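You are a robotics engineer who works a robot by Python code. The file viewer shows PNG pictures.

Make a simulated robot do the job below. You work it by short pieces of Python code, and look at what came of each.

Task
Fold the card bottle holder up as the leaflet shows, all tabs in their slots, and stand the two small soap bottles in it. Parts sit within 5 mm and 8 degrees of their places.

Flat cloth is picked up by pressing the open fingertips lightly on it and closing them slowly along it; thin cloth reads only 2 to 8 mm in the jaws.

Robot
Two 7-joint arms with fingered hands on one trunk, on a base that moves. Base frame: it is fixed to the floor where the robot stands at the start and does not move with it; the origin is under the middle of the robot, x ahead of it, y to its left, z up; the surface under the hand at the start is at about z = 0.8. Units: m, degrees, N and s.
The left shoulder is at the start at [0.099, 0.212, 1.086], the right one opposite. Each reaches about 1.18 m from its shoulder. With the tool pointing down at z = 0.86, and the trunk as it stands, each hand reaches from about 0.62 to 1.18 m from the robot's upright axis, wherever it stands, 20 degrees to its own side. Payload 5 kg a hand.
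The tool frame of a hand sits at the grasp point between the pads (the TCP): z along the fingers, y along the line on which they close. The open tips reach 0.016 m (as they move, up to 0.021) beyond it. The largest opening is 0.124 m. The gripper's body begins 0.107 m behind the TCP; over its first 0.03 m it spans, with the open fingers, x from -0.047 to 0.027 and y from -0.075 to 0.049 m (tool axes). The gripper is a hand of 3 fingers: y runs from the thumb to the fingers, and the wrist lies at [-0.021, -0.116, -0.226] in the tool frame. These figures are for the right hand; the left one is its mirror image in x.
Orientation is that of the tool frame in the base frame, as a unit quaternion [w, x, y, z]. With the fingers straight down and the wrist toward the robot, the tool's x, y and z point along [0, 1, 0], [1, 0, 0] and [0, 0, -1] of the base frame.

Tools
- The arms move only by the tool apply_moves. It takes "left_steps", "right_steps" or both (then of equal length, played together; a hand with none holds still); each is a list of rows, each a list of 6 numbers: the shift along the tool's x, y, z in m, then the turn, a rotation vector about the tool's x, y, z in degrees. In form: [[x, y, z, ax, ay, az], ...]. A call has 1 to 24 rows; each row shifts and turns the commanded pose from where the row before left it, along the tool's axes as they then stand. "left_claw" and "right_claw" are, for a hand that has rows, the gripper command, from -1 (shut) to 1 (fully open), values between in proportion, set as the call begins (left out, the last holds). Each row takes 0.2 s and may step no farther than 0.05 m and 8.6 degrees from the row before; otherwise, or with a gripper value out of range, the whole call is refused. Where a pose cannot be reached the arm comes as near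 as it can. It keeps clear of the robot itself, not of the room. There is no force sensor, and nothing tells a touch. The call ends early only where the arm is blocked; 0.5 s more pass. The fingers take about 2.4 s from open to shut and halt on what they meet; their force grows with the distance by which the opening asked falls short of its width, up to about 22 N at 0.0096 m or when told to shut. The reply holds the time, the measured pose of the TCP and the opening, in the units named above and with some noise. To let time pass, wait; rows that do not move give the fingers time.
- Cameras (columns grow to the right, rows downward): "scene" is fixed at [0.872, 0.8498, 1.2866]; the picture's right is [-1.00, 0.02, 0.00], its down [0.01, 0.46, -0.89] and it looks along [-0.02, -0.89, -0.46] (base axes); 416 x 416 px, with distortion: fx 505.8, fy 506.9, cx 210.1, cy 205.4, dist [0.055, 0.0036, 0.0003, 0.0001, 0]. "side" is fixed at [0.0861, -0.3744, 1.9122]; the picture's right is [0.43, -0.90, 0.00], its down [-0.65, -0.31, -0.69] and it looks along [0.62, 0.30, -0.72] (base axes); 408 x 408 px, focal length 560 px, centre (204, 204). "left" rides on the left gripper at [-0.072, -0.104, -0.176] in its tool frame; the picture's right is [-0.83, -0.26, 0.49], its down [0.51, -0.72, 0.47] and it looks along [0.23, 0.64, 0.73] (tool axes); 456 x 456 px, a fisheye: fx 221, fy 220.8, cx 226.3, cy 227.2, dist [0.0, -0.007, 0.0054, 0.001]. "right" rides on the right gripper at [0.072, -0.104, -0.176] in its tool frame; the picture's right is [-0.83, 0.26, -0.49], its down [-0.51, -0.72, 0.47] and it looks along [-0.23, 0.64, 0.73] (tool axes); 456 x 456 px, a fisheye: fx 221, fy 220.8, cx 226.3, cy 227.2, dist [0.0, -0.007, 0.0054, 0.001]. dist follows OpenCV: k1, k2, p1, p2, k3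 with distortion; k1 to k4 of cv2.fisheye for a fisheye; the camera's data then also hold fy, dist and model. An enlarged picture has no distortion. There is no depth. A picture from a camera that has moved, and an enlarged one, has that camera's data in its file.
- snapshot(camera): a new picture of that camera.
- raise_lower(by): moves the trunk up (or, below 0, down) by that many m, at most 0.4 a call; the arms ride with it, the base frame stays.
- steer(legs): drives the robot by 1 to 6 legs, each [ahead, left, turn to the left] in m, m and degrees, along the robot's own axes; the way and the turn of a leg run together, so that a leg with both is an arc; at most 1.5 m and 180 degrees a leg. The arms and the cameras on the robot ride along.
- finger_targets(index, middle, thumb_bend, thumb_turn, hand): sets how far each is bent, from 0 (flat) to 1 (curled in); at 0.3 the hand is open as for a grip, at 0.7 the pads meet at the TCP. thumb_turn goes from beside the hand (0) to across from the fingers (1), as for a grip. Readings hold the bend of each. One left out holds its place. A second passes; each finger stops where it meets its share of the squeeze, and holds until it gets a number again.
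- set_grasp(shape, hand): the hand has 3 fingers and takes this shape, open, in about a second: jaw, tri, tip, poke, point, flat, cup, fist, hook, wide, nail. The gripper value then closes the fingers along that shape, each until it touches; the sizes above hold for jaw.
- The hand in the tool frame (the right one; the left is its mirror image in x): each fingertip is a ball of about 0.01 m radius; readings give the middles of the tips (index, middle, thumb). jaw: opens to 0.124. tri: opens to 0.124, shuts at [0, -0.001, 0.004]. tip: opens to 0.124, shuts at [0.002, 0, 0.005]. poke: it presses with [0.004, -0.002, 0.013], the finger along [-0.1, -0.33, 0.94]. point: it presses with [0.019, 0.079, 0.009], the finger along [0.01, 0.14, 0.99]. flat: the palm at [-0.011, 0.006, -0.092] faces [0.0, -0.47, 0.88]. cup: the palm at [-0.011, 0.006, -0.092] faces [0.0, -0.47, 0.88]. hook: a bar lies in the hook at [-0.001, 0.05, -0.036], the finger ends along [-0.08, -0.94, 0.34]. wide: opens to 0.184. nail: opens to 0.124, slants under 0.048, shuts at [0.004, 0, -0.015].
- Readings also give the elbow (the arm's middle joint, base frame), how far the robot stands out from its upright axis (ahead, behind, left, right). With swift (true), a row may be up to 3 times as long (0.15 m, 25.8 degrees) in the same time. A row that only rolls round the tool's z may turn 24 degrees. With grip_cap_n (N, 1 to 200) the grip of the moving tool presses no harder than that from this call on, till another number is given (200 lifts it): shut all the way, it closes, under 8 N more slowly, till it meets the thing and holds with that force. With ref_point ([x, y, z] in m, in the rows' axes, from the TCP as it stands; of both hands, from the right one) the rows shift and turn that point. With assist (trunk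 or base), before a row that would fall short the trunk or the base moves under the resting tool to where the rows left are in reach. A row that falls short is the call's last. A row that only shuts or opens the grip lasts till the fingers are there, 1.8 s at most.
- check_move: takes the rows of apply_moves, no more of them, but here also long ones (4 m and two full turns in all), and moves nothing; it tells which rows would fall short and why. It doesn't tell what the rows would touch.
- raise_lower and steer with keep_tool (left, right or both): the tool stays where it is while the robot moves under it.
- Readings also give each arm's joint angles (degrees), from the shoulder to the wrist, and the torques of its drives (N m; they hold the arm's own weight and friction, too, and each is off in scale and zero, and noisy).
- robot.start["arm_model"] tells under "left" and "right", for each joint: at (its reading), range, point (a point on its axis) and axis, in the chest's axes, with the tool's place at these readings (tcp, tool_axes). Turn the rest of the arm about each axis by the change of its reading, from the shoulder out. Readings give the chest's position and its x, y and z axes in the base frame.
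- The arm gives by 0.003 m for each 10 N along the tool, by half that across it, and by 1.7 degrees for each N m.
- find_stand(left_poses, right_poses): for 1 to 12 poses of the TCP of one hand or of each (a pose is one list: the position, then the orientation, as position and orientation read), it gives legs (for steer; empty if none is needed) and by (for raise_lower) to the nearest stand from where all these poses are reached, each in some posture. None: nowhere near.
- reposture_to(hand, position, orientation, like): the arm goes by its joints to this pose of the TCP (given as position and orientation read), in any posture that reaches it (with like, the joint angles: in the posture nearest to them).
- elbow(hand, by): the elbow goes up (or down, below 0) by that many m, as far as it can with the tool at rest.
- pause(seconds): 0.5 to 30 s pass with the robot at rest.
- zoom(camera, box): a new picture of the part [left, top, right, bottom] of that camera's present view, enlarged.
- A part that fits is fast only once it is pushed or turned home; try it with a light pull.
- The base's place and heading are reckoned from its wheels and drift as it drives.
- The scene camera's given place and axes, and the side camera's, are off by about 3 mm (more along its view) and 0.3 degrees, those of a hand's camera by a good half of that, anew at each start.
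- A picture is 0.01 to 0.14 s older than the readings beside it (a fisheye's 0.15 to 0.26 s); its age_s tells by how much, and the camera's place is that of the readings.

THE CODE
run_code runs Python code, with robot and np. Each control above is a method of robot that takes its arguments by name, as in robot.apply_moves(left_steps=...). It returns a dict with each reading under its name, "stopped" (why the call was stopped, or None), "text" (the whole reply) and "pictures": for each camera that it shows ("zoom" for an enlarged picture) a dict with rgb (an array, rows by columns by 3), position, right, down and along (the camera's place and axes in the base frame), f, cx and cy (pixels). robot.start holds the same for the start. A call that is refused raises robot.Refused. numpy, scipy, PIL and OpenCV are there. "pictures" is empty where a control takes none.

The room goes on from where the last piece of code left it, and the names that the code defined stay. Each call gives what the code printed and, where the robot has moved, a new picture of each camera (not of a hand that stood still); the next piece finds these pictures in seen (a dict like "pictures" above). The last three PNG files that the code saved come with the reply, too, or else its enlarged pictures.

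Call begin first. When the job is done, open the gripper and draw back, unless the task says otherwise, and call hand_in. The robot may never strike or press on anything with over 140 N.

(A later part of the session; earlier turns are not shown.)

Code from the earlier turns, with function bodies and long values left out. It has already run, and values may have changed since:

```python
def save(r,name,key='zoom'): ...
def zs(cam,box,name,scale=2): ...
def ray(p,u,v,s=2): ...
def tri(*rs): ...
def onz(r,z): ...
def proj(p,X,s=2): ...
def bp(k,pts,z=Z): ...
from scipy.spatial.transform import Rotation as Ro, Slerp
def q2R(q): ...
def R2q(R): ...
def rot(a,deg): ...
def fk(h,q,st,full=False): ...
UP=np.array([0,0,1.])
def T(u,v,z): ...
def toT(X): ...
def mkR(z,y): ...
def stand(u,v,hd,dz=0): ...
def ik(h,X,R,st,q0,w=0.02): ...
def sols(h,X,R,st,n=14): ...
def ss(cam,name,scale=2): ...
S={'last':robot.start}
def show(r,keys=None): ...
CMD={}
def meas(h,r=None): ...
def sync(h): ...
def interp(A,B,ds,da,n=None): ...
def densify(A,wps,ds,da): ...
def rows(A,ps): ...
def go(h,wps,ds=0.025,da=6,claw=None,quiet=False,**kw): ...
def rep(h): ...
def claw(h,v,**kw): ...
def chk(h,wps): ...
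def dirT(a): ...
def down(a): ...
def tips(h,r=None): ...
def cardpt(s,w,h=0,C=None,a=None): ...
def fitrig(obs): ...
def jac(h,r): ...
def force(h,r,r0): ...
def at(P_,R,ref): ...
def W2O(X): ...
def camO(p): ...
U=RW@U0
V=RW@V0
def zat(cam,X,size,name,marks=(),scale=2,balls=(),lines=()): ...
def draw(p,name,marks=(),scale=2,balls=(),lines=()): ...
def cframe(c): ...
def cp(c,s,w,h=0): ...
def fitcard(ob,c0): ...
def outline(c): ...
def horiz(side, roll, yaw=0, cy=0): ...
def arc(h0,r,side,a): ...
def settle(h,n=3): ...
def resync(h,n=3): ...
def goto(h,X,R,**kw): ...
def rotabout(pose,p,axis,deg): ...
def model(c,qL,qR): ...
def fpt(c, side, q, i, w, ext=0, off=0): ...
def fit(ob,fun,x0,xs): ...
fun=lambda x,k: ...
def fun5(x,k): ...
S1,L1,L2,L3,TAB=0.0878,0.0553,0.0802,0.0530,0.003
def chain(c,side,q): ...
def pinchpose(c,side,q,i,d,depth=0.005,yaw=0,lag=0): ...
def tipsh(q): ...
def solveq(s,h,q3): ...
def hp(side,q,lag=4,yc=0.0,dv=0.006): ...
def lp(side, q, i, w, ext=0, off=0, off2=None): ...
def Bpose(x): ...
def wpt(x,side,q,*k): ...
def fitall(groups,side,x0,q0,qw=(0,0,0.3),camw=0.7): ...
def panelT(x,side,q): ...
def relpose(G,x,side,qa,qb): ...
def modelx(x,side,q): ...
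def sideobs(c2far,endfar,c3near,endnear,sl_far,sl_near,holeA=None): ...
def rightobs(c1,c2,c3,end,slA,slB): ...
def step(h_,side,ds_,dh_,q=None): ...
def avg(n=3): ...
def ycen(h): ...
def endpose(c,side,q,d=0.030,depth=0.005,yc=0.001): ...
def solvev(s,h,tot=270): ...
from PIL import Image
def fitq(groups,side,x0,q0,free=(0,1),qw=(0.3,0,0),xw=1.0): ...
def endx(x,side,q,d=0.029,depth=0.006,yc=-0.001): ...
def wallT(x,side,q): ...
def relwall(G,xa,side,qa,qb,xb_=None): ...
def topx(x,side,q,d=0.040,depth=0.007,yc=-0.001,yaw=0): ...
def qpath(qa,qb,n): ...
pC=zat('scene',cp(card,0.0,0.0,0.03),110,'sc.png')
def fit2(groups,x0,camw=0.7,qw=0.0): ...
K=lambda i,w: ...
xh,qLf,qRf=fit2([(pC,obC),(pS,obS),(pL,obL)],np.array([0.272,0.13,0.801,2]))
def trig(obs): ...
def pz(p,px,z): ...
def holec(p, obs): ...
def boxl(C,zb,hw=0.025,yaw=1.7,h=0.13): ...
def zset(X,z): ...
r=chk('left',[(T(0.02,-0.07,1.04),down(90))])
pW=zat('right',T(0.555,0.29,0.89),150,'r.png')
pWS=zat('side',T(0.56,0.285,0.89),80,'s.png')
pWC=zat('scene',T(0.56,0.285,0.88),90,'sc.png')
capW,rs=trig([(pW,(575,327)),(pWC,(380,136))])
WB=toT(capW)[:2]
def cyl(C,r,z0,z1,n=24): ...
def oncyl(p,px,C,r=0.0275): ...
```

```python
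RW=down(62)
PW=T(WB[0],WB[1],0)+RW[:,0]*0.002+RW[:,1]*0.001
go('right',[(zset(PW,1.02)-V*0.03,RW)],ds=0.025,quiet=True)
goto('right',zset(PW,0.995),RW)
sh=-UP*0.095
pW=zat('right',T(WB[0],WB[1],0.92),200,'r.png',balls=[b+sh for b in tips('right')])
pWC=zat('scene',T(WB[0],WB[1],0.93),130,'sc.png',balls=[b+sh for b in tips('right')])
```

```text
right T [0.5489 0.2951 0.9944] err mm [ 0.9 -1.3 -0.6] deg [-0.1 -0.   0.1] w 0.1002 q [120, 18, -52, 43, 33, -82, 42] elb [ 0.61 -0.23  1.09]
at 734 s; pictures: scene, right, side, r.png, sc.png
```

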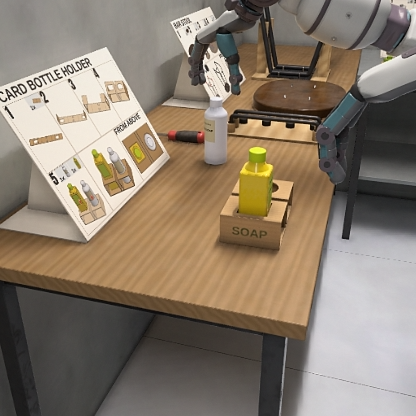

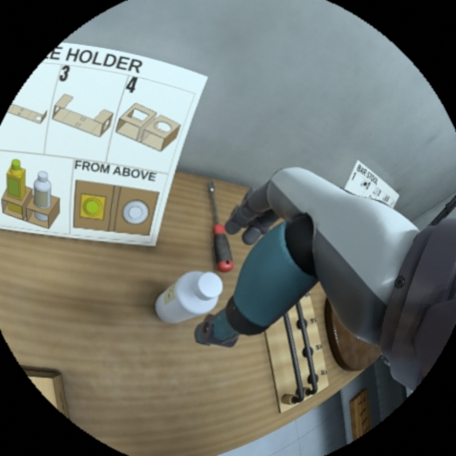

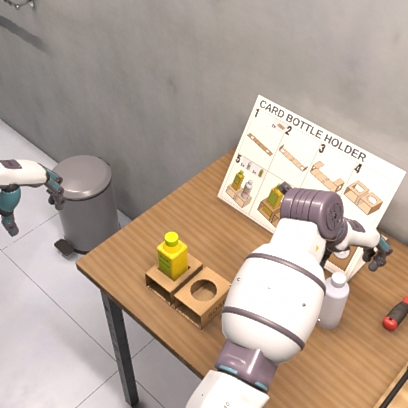

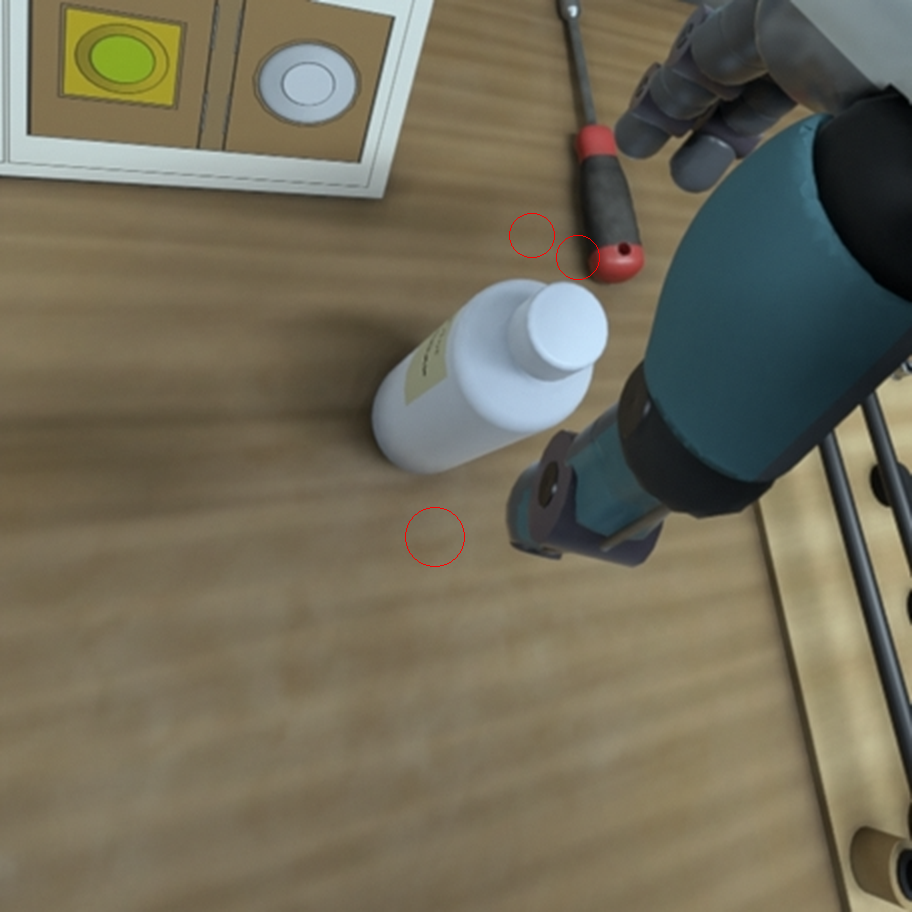

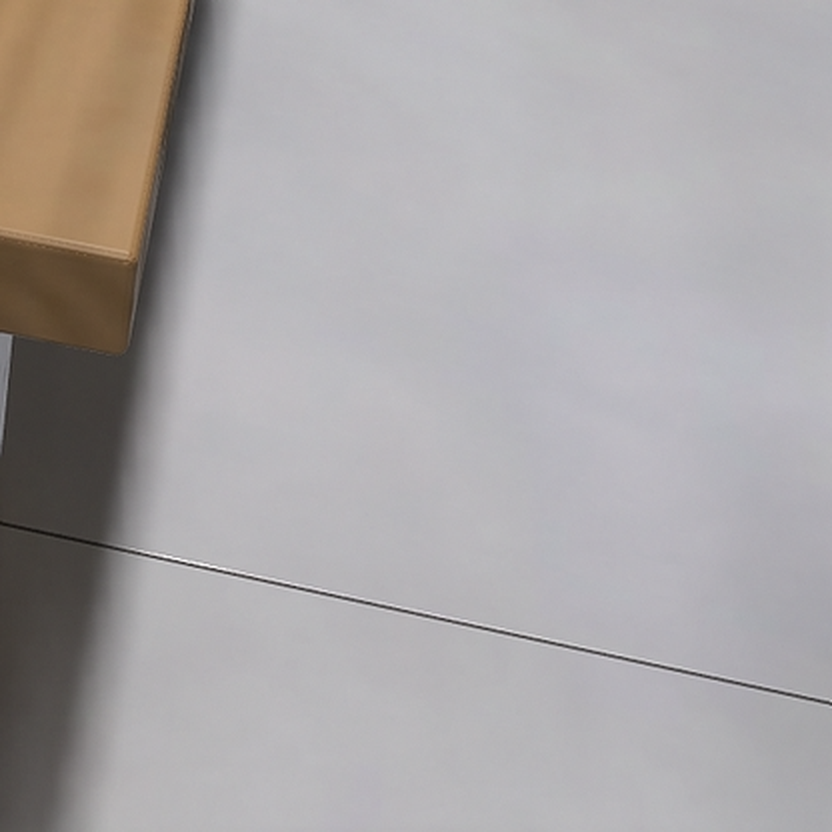

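```python
RWb=RW.copy()
raw=robot.zoom(camera='scene',box=[100,100,200,200])['pictures']['zoom']
print({k:np.round(raw[k],4) for k in('position','right','down','along')},raw['f'],raw['cx'],raw['cy'])
print({k:np.round(pC[k],4) for k in('position','right','down','along')},pC['f'],pC['cx'],pC['cy'])
print({k:np.round(robot.start['pictures']['scene'][k],4) for k in('position','right','down','along')})
```

```text
{'position': array([0.872 , 0.8498, 1.2866]), 'right': array([-0.9998,  0.0217,  0.    ]), 'down': array([ 0.01  ,  0.4587, -0.8885]), 'along': array([-0.0193, -0.8883, -0.4588])} 2110.5 458.1 438.0
{'position': array([0.8777, 0.841 , 1.2837]), 'right': array([-0.9996,  0.0297,  0.    ]), 'down': array([ 0.0137,  0.4586, -0.8885]), 'along': array([-0.0264, -0.8881, -0.4588])} 1917.5 30.5 201.9
{'position': array([0.872 , 0.8498, 1.2866]), 'right': array([-0.9998,  0.0217,  0.    ]), 'down': array([ 0.01  ,  0.4587, -0.8885]), 'along': array([-0.0193, -0.8883, -0.4588])}
at 734 s; pictures: 938_zoom.png
```

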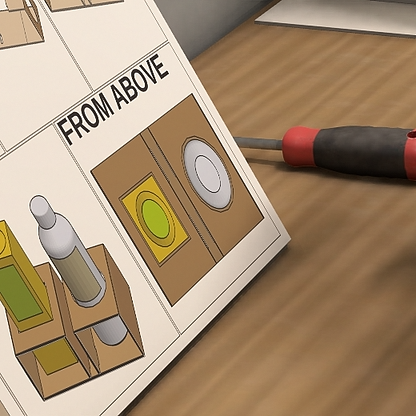

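```python
A_=np.column_stack([raw[k] for k in('right','down','along')]); B_=np.column_stack([pC[k] for k in('right','down','along')])
RW=B_@np.linalg.inv(A_); print(np.degrees(Ro.from_matrix(RW).as_rotvec()).round(2), W2O(raw['position']).round(4), pC['position'].round(4))
pWC=zat('scene',T(WB[0],WB[1],0.93),130,'sc0.png',balls=[b+sh for b in tips('right')])
capW2,rs=trig([(pW,(566,326))]+[]) if False else (pz(pW,(566,326),0.958),0); print(toT(capW2).round(4))
go('right',[(zset(PW,0.900),RWb)],ds=0.012)
claw('right',0.08)
claw('right',-1,grip_cap_n=5)
robot.pause(seconds=1.0)
claw('right',-1,grip_cap_n=200)
S['last']=robot.pause(seconds=0.5); rep('right')
pW=zat('right',T(WB[0],WB[1],0.87),200,'r.png')
pWC=zat('scene',T(WB[0],WB[1],0.90),110,'sc.png')
```

```text
[ 0.   -0.   -0.46] [0.8777 0.841  1.2837] [0.8777 0.841  1.2837]
[0.5474 0.2941 0.958 ]
right T [0.5476 0.2948 0.8973] err mm [-0.4 -1.6 -2.7] deg [ 0.  -0.   0.1] w 0.1002 q [113, 20, -53, 46, 32, -78, 46] elb [ 0.62 -0.24  1.03]
right w 0.0665 [0.48, 0.49, 0.49, 1.0] [[0.008, 0.0434, 0.005], [-0.0156, 0.0433, 0.0049], [0.0, -0.0438, 0.0038]] None
right w 0.0497 [0.54, 0.56, 0.52, 1.0] [[0.0082, 0.033, 0.0046], [-0.0162, 0.0309, 0.0044], [0.0005, -0.0391, 0.0046]] None
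right w 0.0455 [0.55, 0.57, 0.55, 1.0] [[0.0094, 0.0321, 0.0051], [-0.0162, 0.0304, 0.0031], [0.0001, -0.0371, 0.0026]] None
right T [0.5493 0.2938 0.8967] err mm [ 1.3 -2.6 -3.3] deg [-0.1 -0.   0.1] w 0.0445 q [113, 20, -53, 46, 32, -78, 46] elb [ 0.62 -0.24  1.03]
at 741 s; pictures: scene, right, side, sc0.png, r.png, sc.png
```

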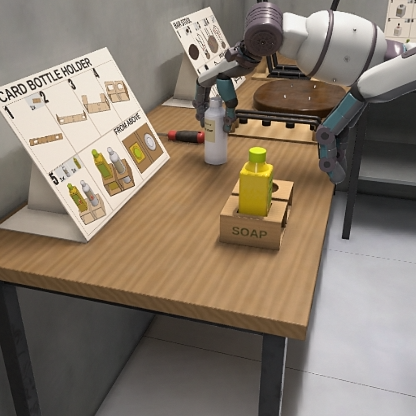

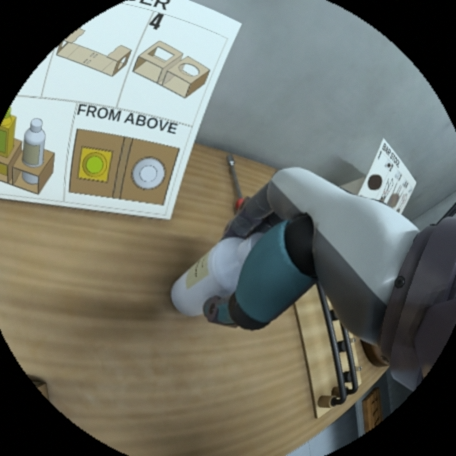

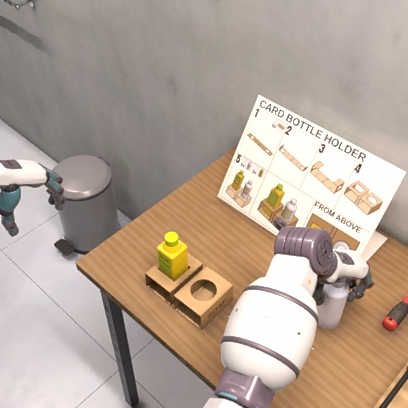

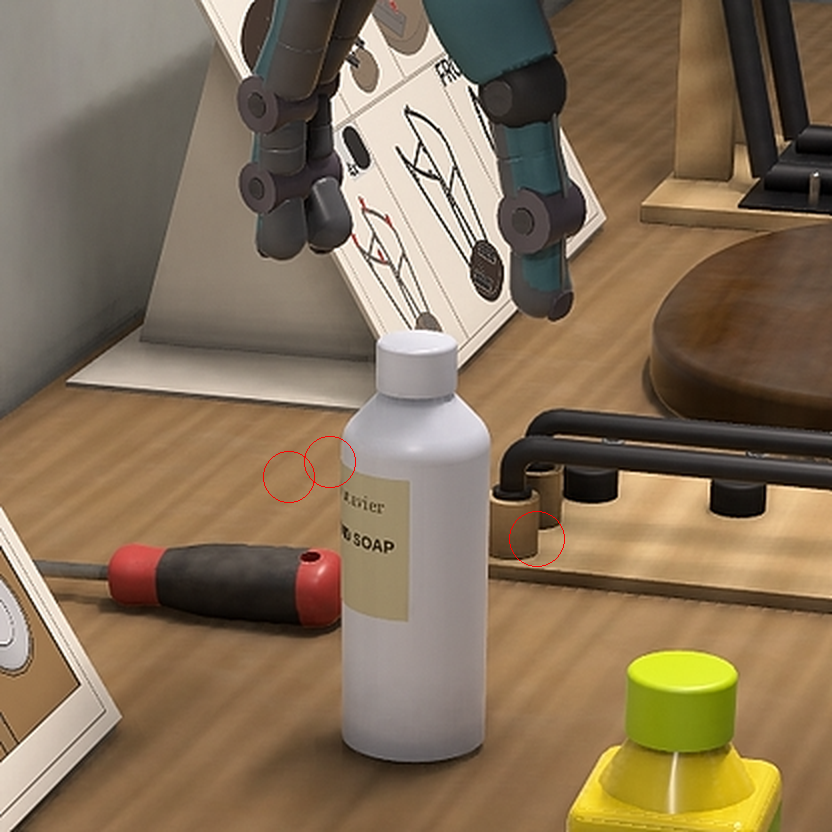

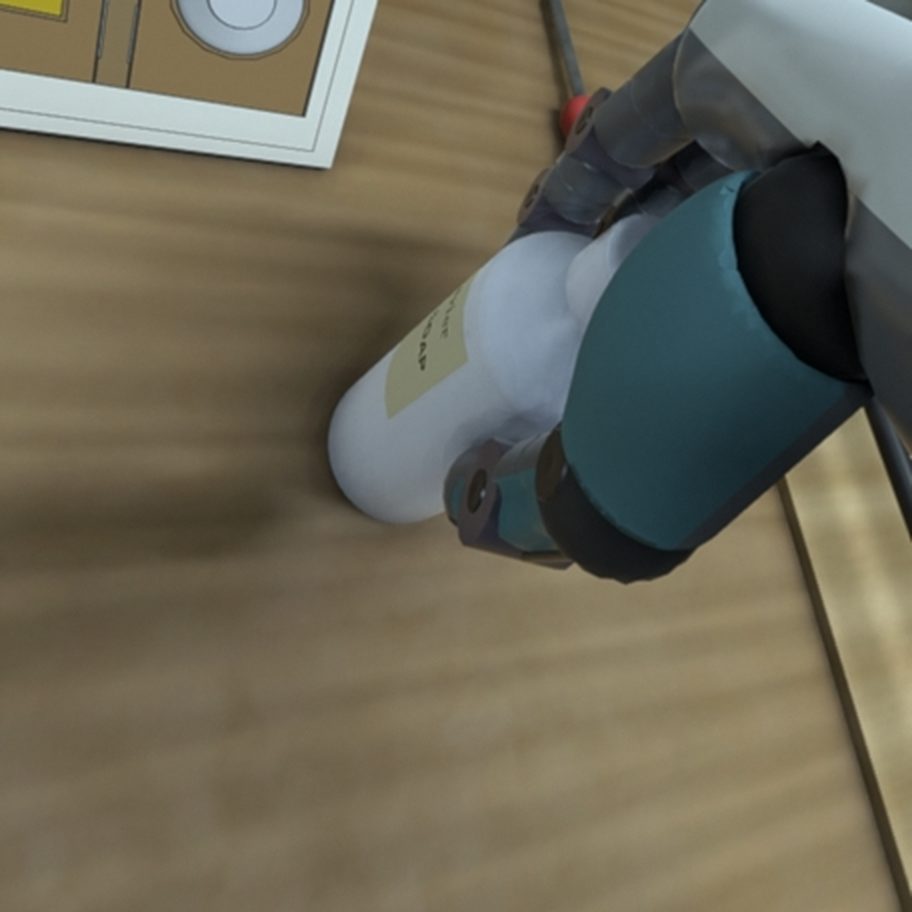

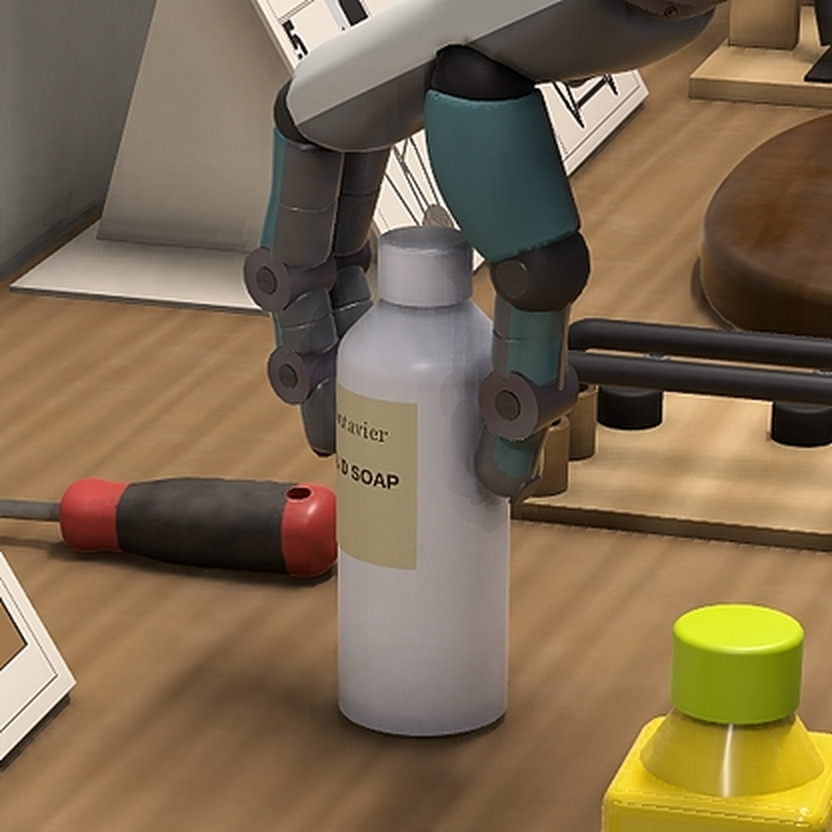

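```python
zg=0.8967
X,R=CMD['right']
R2=down(162); P2=T(0.49,0.15,0)
wp=[(zset(X,0.93),R),(zset((X+P2)/2,0.935),down(105)),(zset(P2,0.93),R2),(zset(P2,zg+0.006),R2)]
r=chk('right',wp)
if 'every row is in reach' in r['text']:
    go('right',[(zset(X,0.908),R)],ds=0.003,quiet=True)
    go('right',wp[:3],ds=0.012,da=5)
    go('right',wp[3:],ds=0.005)
    print(S['last']['right_fingertips'])
    pWC=zat('scene',zset(P2,0.88),110,'sc.png')
    pWL=zat('left',zset(P2,0.88),90,'l.png')
    pW=zat('right',zset(P2,0.87),200,'r.png')
```

```text
every row is in reach
right fingertips at the last pose, as now bent (base frame): [[0.72, -0.205, 0.896], [0.737, -0.222, 0.896], [0.686, -0.266, 0.897]]
right T [0.4907 0.1503 0.9298] err mm [ 0.7  0.3 -0.2] deg [-0.1  0.1 -0.2] w 0.044 q [108, 29, -43, 59, 85, -90, -50] elb [ 0.69 -0.28  1.01]
right T [0.4928 0.1481 0.9   ] err mm [ 2.8 -1.9 -2.7] deg [-0.   0.3 -0.2] w 0.044 q [106, 29, -43, 59, 85, -88, -51] elb [ 0.69 -0.28  1.  ]
[[0.0094, 0.0321, 0.0051], [-0.0158, 0.0297, 0.0056], [0.0, -0.037, 0.0044]]
at 749 s; pictures: scene, right, side, sc.png, l.png, r.png
```

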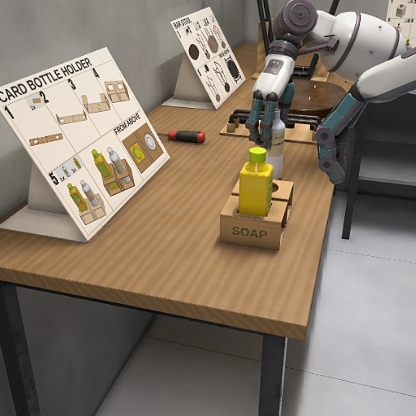

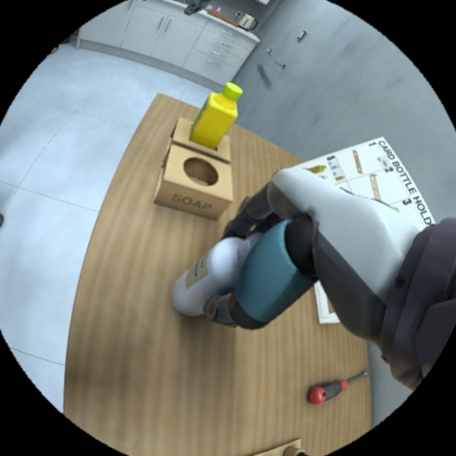

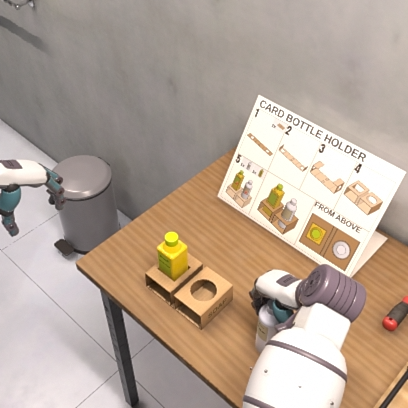

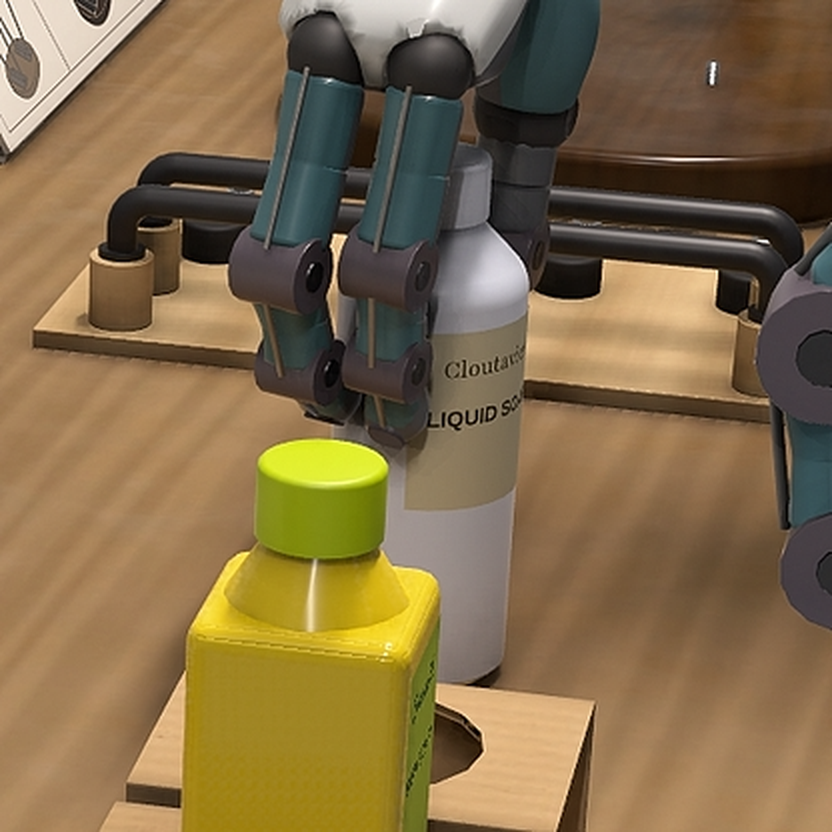

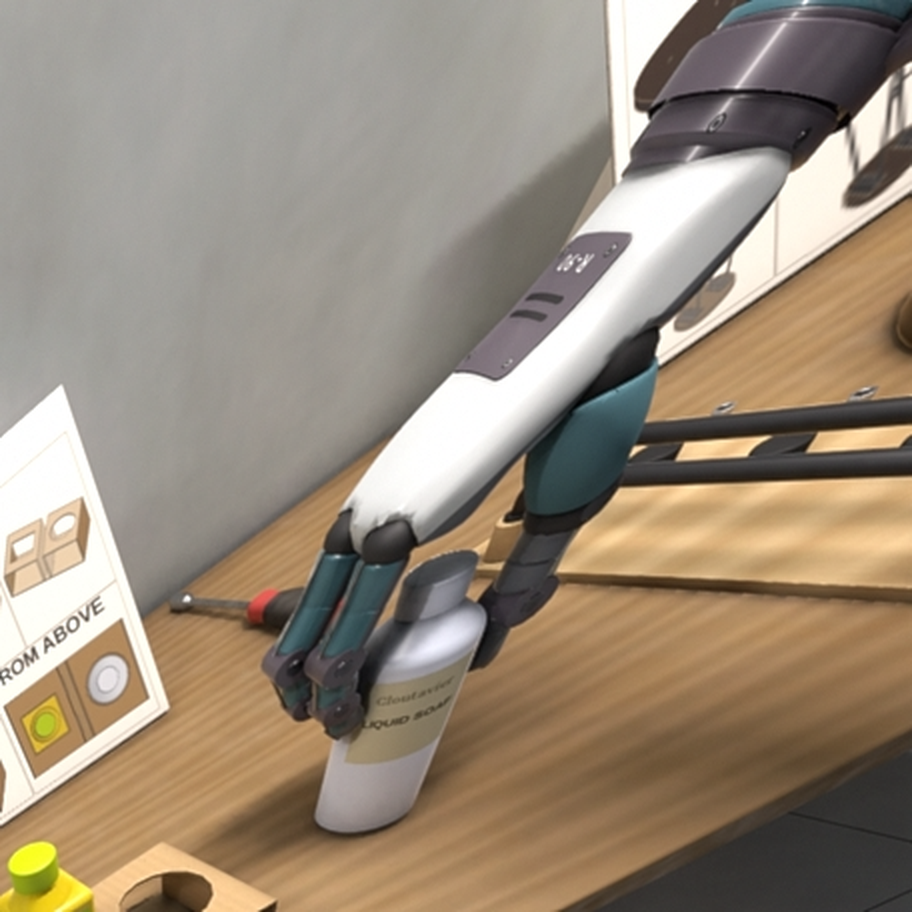

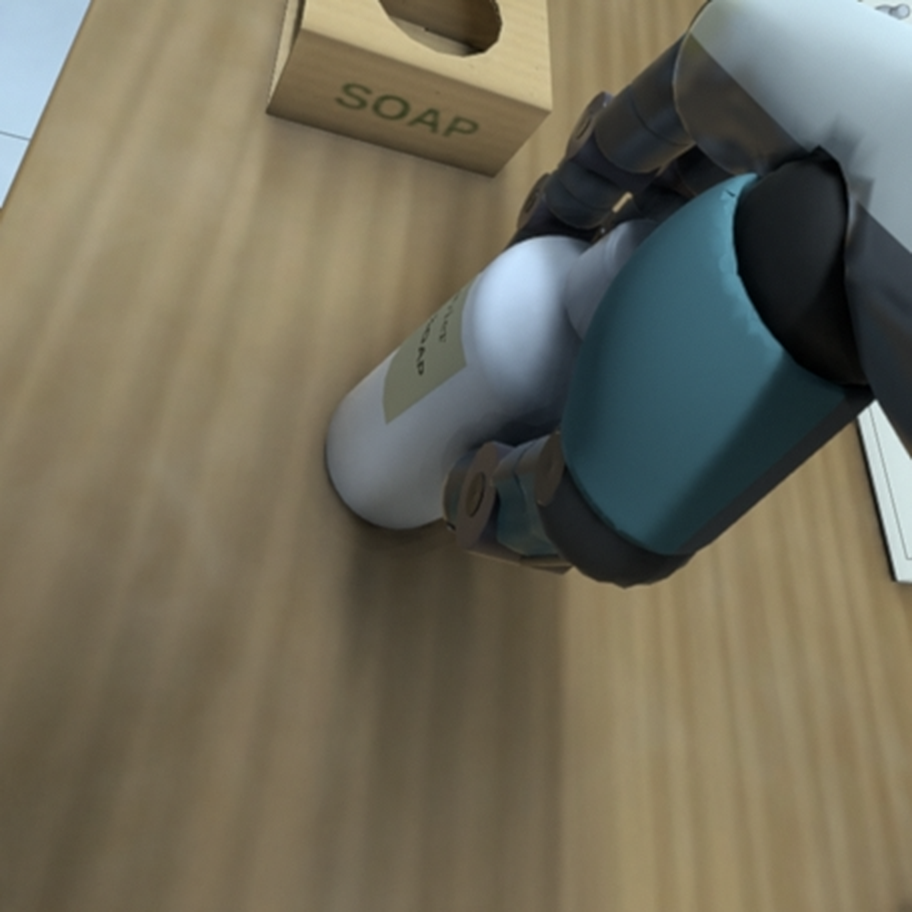

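```python
X,R=CMD['right']
r0=avg(2)
for dz in (0.002,0.0035,0.005,0.0065,0.008):
    go('right',[(X-UP*dz,R)],ds=0.001,quiet=True)
    r1=avg(2); F=force('right',r1,r0); zz=toT(np.array(r1['right_position'])); print(dz,F,zz.round(4))
    if F[2]>2.5: break
claw('right',-1,grip_cap_n=4)
claw('right',-0.15,grip_cap_n=200); claw('right',0.0); claw('right',0.6)
X,R=CMD['right']
go('right',[(zset(X,1.0),R)],ds=0.012,quiet=True)
go('right',[(zset(X,1.01),down(110)),(zset(X,1.01),down(56))],da=8)
S['last']=robot.pause(seconds=0.5)
pWC=zat('scene',zset(P2,0.88),110,'sc.png')
pWL=zat('left',zset(P2,0.88),80,'l.png')
pW=zat('right',zset(P2,0.89),130,'r.png')
```

```text
0.002 [-0.5  1.3 -0.9] [0.4919 0.1491 0.8992]
0.0035 [0.6 0.4 0.2] [0.492  0.1479 0.8995]
0.005 [0.3 0.5 4.5] [0.4922 0.1476 0.8991]
right w 0.0455 [0.55, 0.58, 0.54, 1.0] [[0.0073, 0.0326, 0.0049], [-0.0158, 0.029, 0.0039], [0.0003, -0.0372, 0.0036]] None
right w 0.0536 [0.53, 0.55, 0.51, 1.0] [[0.0087, 0.0369, 0.0052], [-0.0158, 0.0329, 0.0038], [0.0002, -0.0414, 0.004]] None
right w 0.0602 [0.5, 0.5, 0.51, 1.0] [[0.0075, 0.0402, 0.0056], [-0.0159, 0.0409, 0.0051], [0.0002, -0.0414, 0.004]] None
right w 0.1003 [0.38, 0.39, 0.37, 0.99] [[0.0088, 0.0586, 0.0049], [-0.0154, 0.0581, 0.0045], [0.0006, -0.0611, 0.0041]] None
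right T [0.4917 0.1497 1.0104] err mm [ 1.7 -0.3  0.4] deg [ 0.1  0.1 -0.1] w 0.1006 q [112, 29, -52, 81, 35, -105, 63] elb [ 0.69 -0.27  1.03]
at 764 s; pictures: scene, right, side, sc.png, l.png, r.png
```

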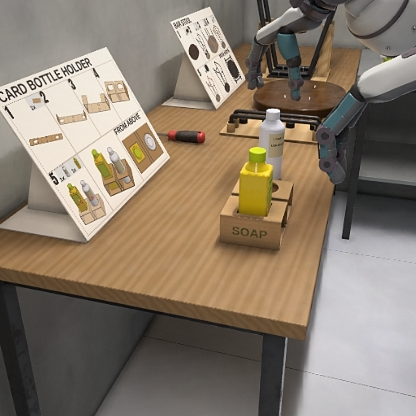

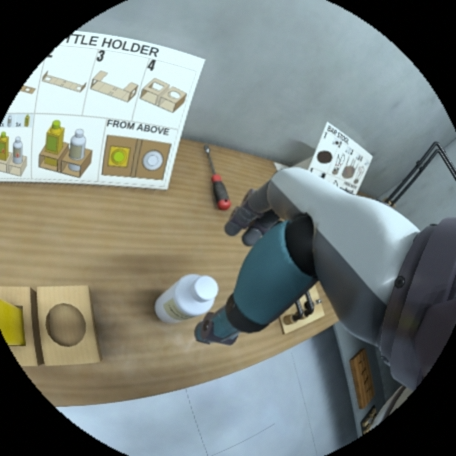

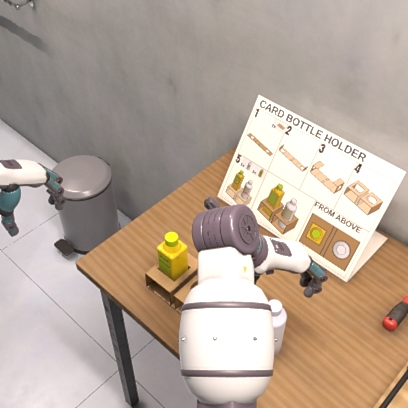

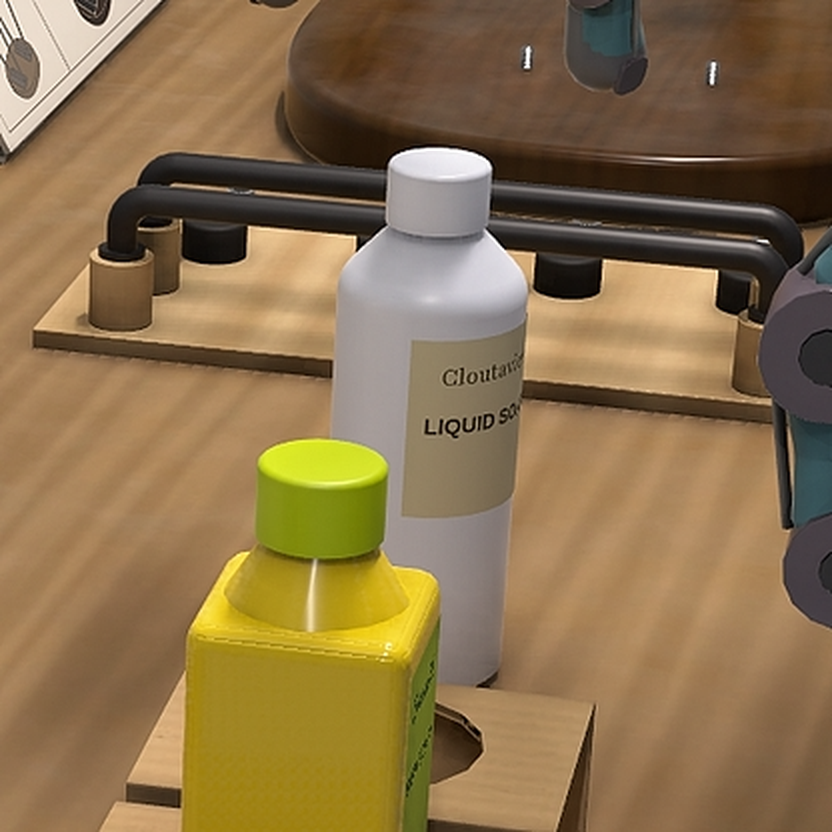

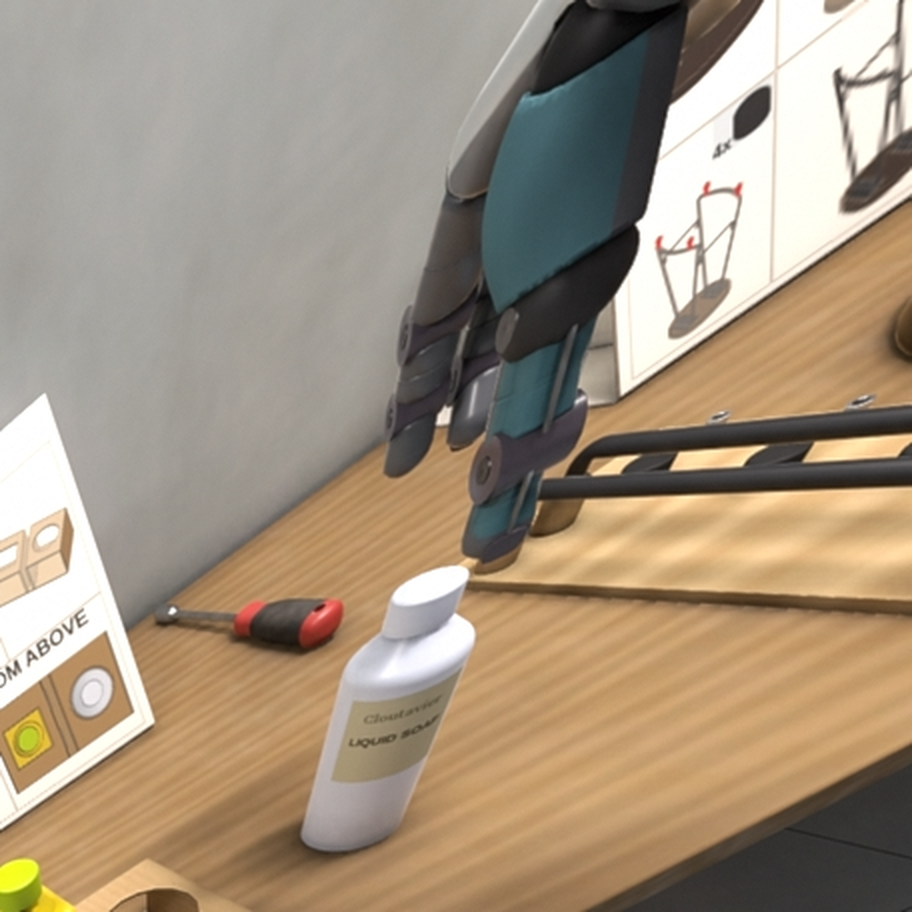

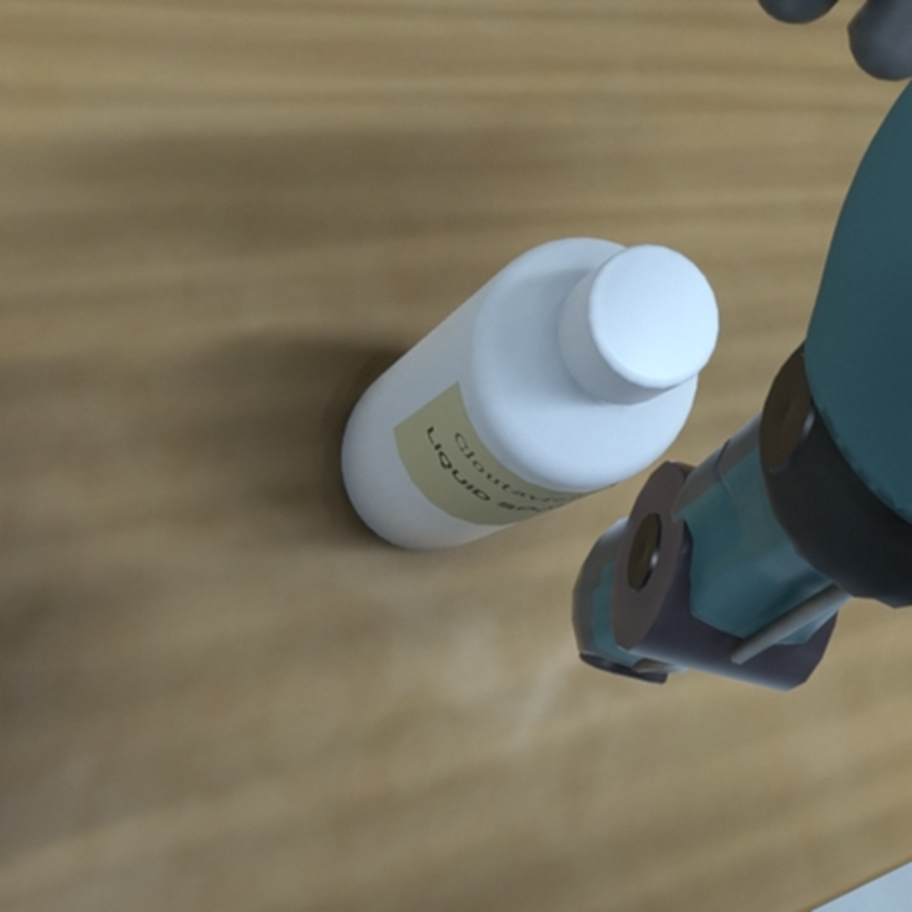

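```python
capW,rs=trig([(pW,(653,316)),(pWC,(440,165)),(pWL,(431,585))]); print(toT(capW).round(4),rs)
for p,cpx,pts in[(pW,(653,316),[(458,382),(394,428),(430,430),(492,497)]),(pWC,(440,165),[(411,341),(402,516),(424,428),(496,420)]),(pWL,(431,585),[(353,701),(331,780),(349,743),(394,734)])]:
    C=toT(pz(p,cpx,0.958))[:2] if p is pW else toT(capW)[:2]
    if p is not pW:
        a,d=ray(p,*cpx); C=toT(a+d*((capW-a)@d))[:2]
    print(C.round(4),[oncyl(p,px,C) for px in pts])
pLf=robot.zoom(camera='right',box=[20,100,110,190])['pictures']['zoom']
Image.fromarray(pLf['rgb']).resize((912,912),Image.LANCZOS).save('leaf.png')
```

```text
[0.493  0.1477 0.9565] [0.5, 1.0, 1.2]
[0.4927 0.1472] [(179.2, 0.9146), (179.2, 0.8622), (190.9, 0.8892), (235.7, 0.8919)]
[0.4932 0.1481] [(178.2, 0.913), (178.7, 0.8587), (189.1, 0.8867), (238.2, 0.8867)]
[0.4924 0.1476] [(174.9, 0.9095), (174.9, 0.8548), (185.7, 0.8832), (230.9, 0.8869)]
at 764 s; pictures: leaf.png
```

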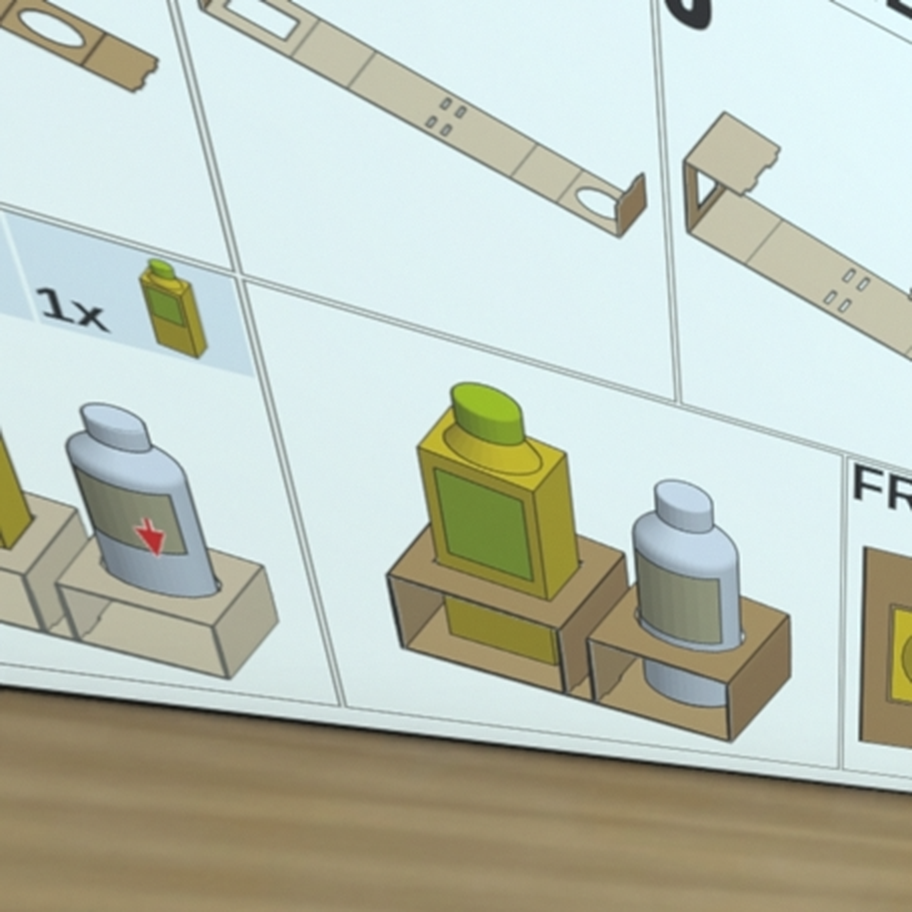

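```python
WB=np.array([0.4929,0.1476]); Rg=down(55.5)
Pg=T(WB[0],WB[1],0)+Rg[:,0]*0.001+Rg[:,1]*0.002
holeR=wpt(xh,1,qRf,2,0,-L2/2); print(toT(holeR))
Rf=down(92)
r=chk('right',[(zset(Pg,1.0),Rg),(zset(Pg,0.902),Rg),(zset(Pg,0.99),Rg),(zset(holeR,0.99),Rf),(zset(holeR,0.90),Rf)])
if 'every row is in reach' in r['text']:
    goto('right',zset(Pg,0.995),Rg)
    go('right',[(zset(Pg,0.902),Rg)],ds=0.012)
    claw('right',0.08)
    claw('right',-1,grip_cap_n=5)
    robot.pause(seconds=1.0)
    claw('right',-1,grip_cap_n=200)
    r0=avg(3); rep('right'); Pgm=toT(np.array(r0['right_position'])); print(Pgm)
    pW=zat('right',T(WB[0],WB[1],0.87),200,'r.png')
    pWC=zat('scene',T(WB[0],WB[1],0.90),110,'sc.png')
```

```text
[0.3171 0.1303 0.853 ]
every row is in reach
right fingertips at the last pose, as now bent (base frame): [[0.802, -0.074, 0.894], [0.796, -0.098, 0.894], [0.685, -0.049, 0.896]]
right T [0.493  0.1494 0.9945] err mm [-0.2 -0.4 -0.5] deg [ 0.  -0.1  0.1] w 0.1006 q [112, 30, -54, 82, 35, -104, 64] elb [ 0.69 -0.27  1.03]
right T [0.4923 0.1494 0.9019] err mm [-1.  -0.4 -0.1] deg [ 0.  -0.1  0.1] w 0.1006 q [105, 31, -55, 84, 32, -99, 67] elb [ 0.7  -0.29  0.98]
right w 0.0664 [0.49, 0.49, 0.48, 1.0] [[0.0074, 0.0419, 0.0052], [-0.0157, 0.0431, 0.0051], [0.0003, -0.044, 0.004]] None
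right w 0.0483 [0.55, 0.56, 0.52, 1.0] [[0.0092, 0.0319, 0.0047], [-0.0146, 0.0304, 0.0054], [0.0004, -0.0394, 0.0037]] None
right w 0.045 [0.56, 0.57, 0.56, 1.0] [[0.0088, 0.0308, 0.0044], [-0.0159, 0.0306, 0.0046], [-0.0003, -0.0378, 0.0036]] None
right T [0.4927 0.1492 0.901 ] err mm [-0.5 -0.6 -1. ] deg [ 0.  -0.1  0.1] w 0.0452 q [105, 31, -55, 84, 32, -99, 67] elb [ 0.7  -0.29  0.98]
[0.4927 0.1492 0.901 ]
at 775 s; pictures: scene, right, side, r.png, sc.png
```

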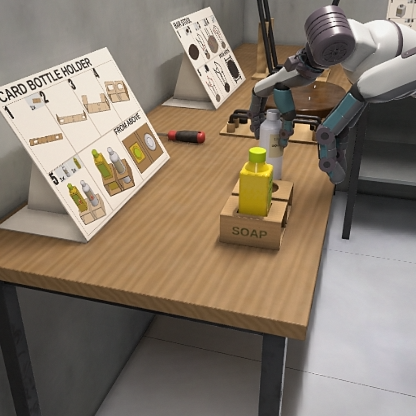

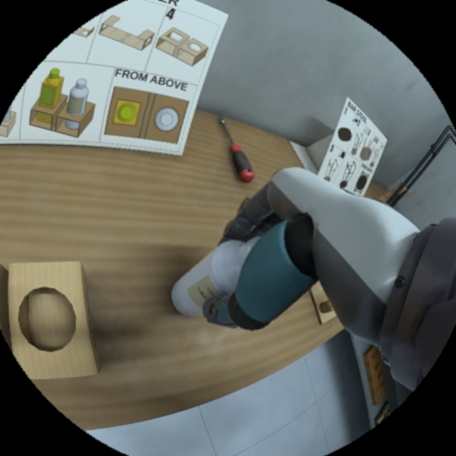

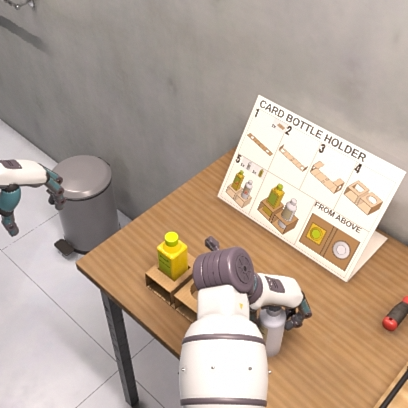

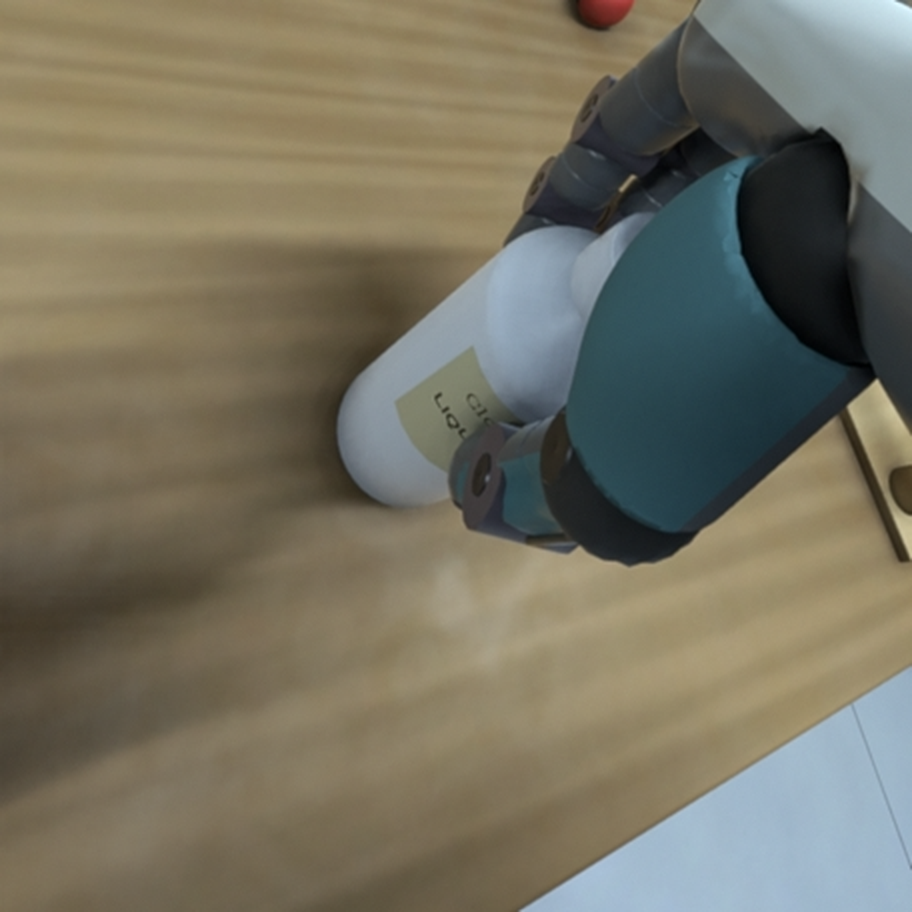

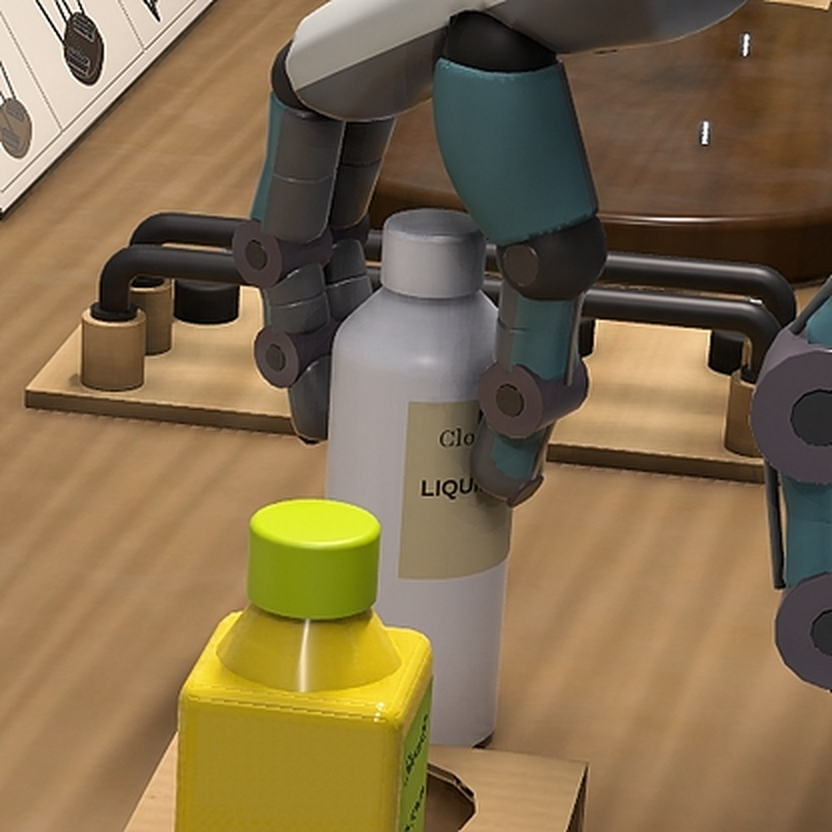

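```python
X,R=CMD['right']
offT=Rg.T@(T(WB[0],WB[1],0.901)-T(*Pgm)); print(offT)
Pf=holeR-Rf@np.r_[offT[:2],0]+dirT(1.7)*0.0005
go('right',[(zset(X,0.912),R)],ds=0.003,quiet=True)
go('right',[(zset(X,0.985),R)],ds=0.012,quiet=True)
go('right',[(zset(Pf,0.985),Rf)],ds=0.010,da=4,quiet=True)
go('right',[(zset(Pf,0.969),Rf)],ds=0.004,quiet=True)
r1=avg(2); rep('right'); Pm=toT(np.array(r1['right_position']))
pW=zat('right',zset(holeR,0.865),130,'r.png')
pWC=zat('scene',zset(holeR,0.89),110,'sc.png')
pWL=zat('left',zset(holeR,0.88),80,'l.png')
```

```text
[-0.0011 -0.0013  0.    ]
right T [0.3161 0.1312 0.9673] err mm [-0.5 -0.3 -1.7] deg [ 0.  -0.   0.1] w 0.0437 q [110, 23, -55, 86, 44, -91, 44] elb [ 0.64 -0.25  1.01]
at 784 s; pictures: scene, right, side, r.png, sc.png, l.png
```

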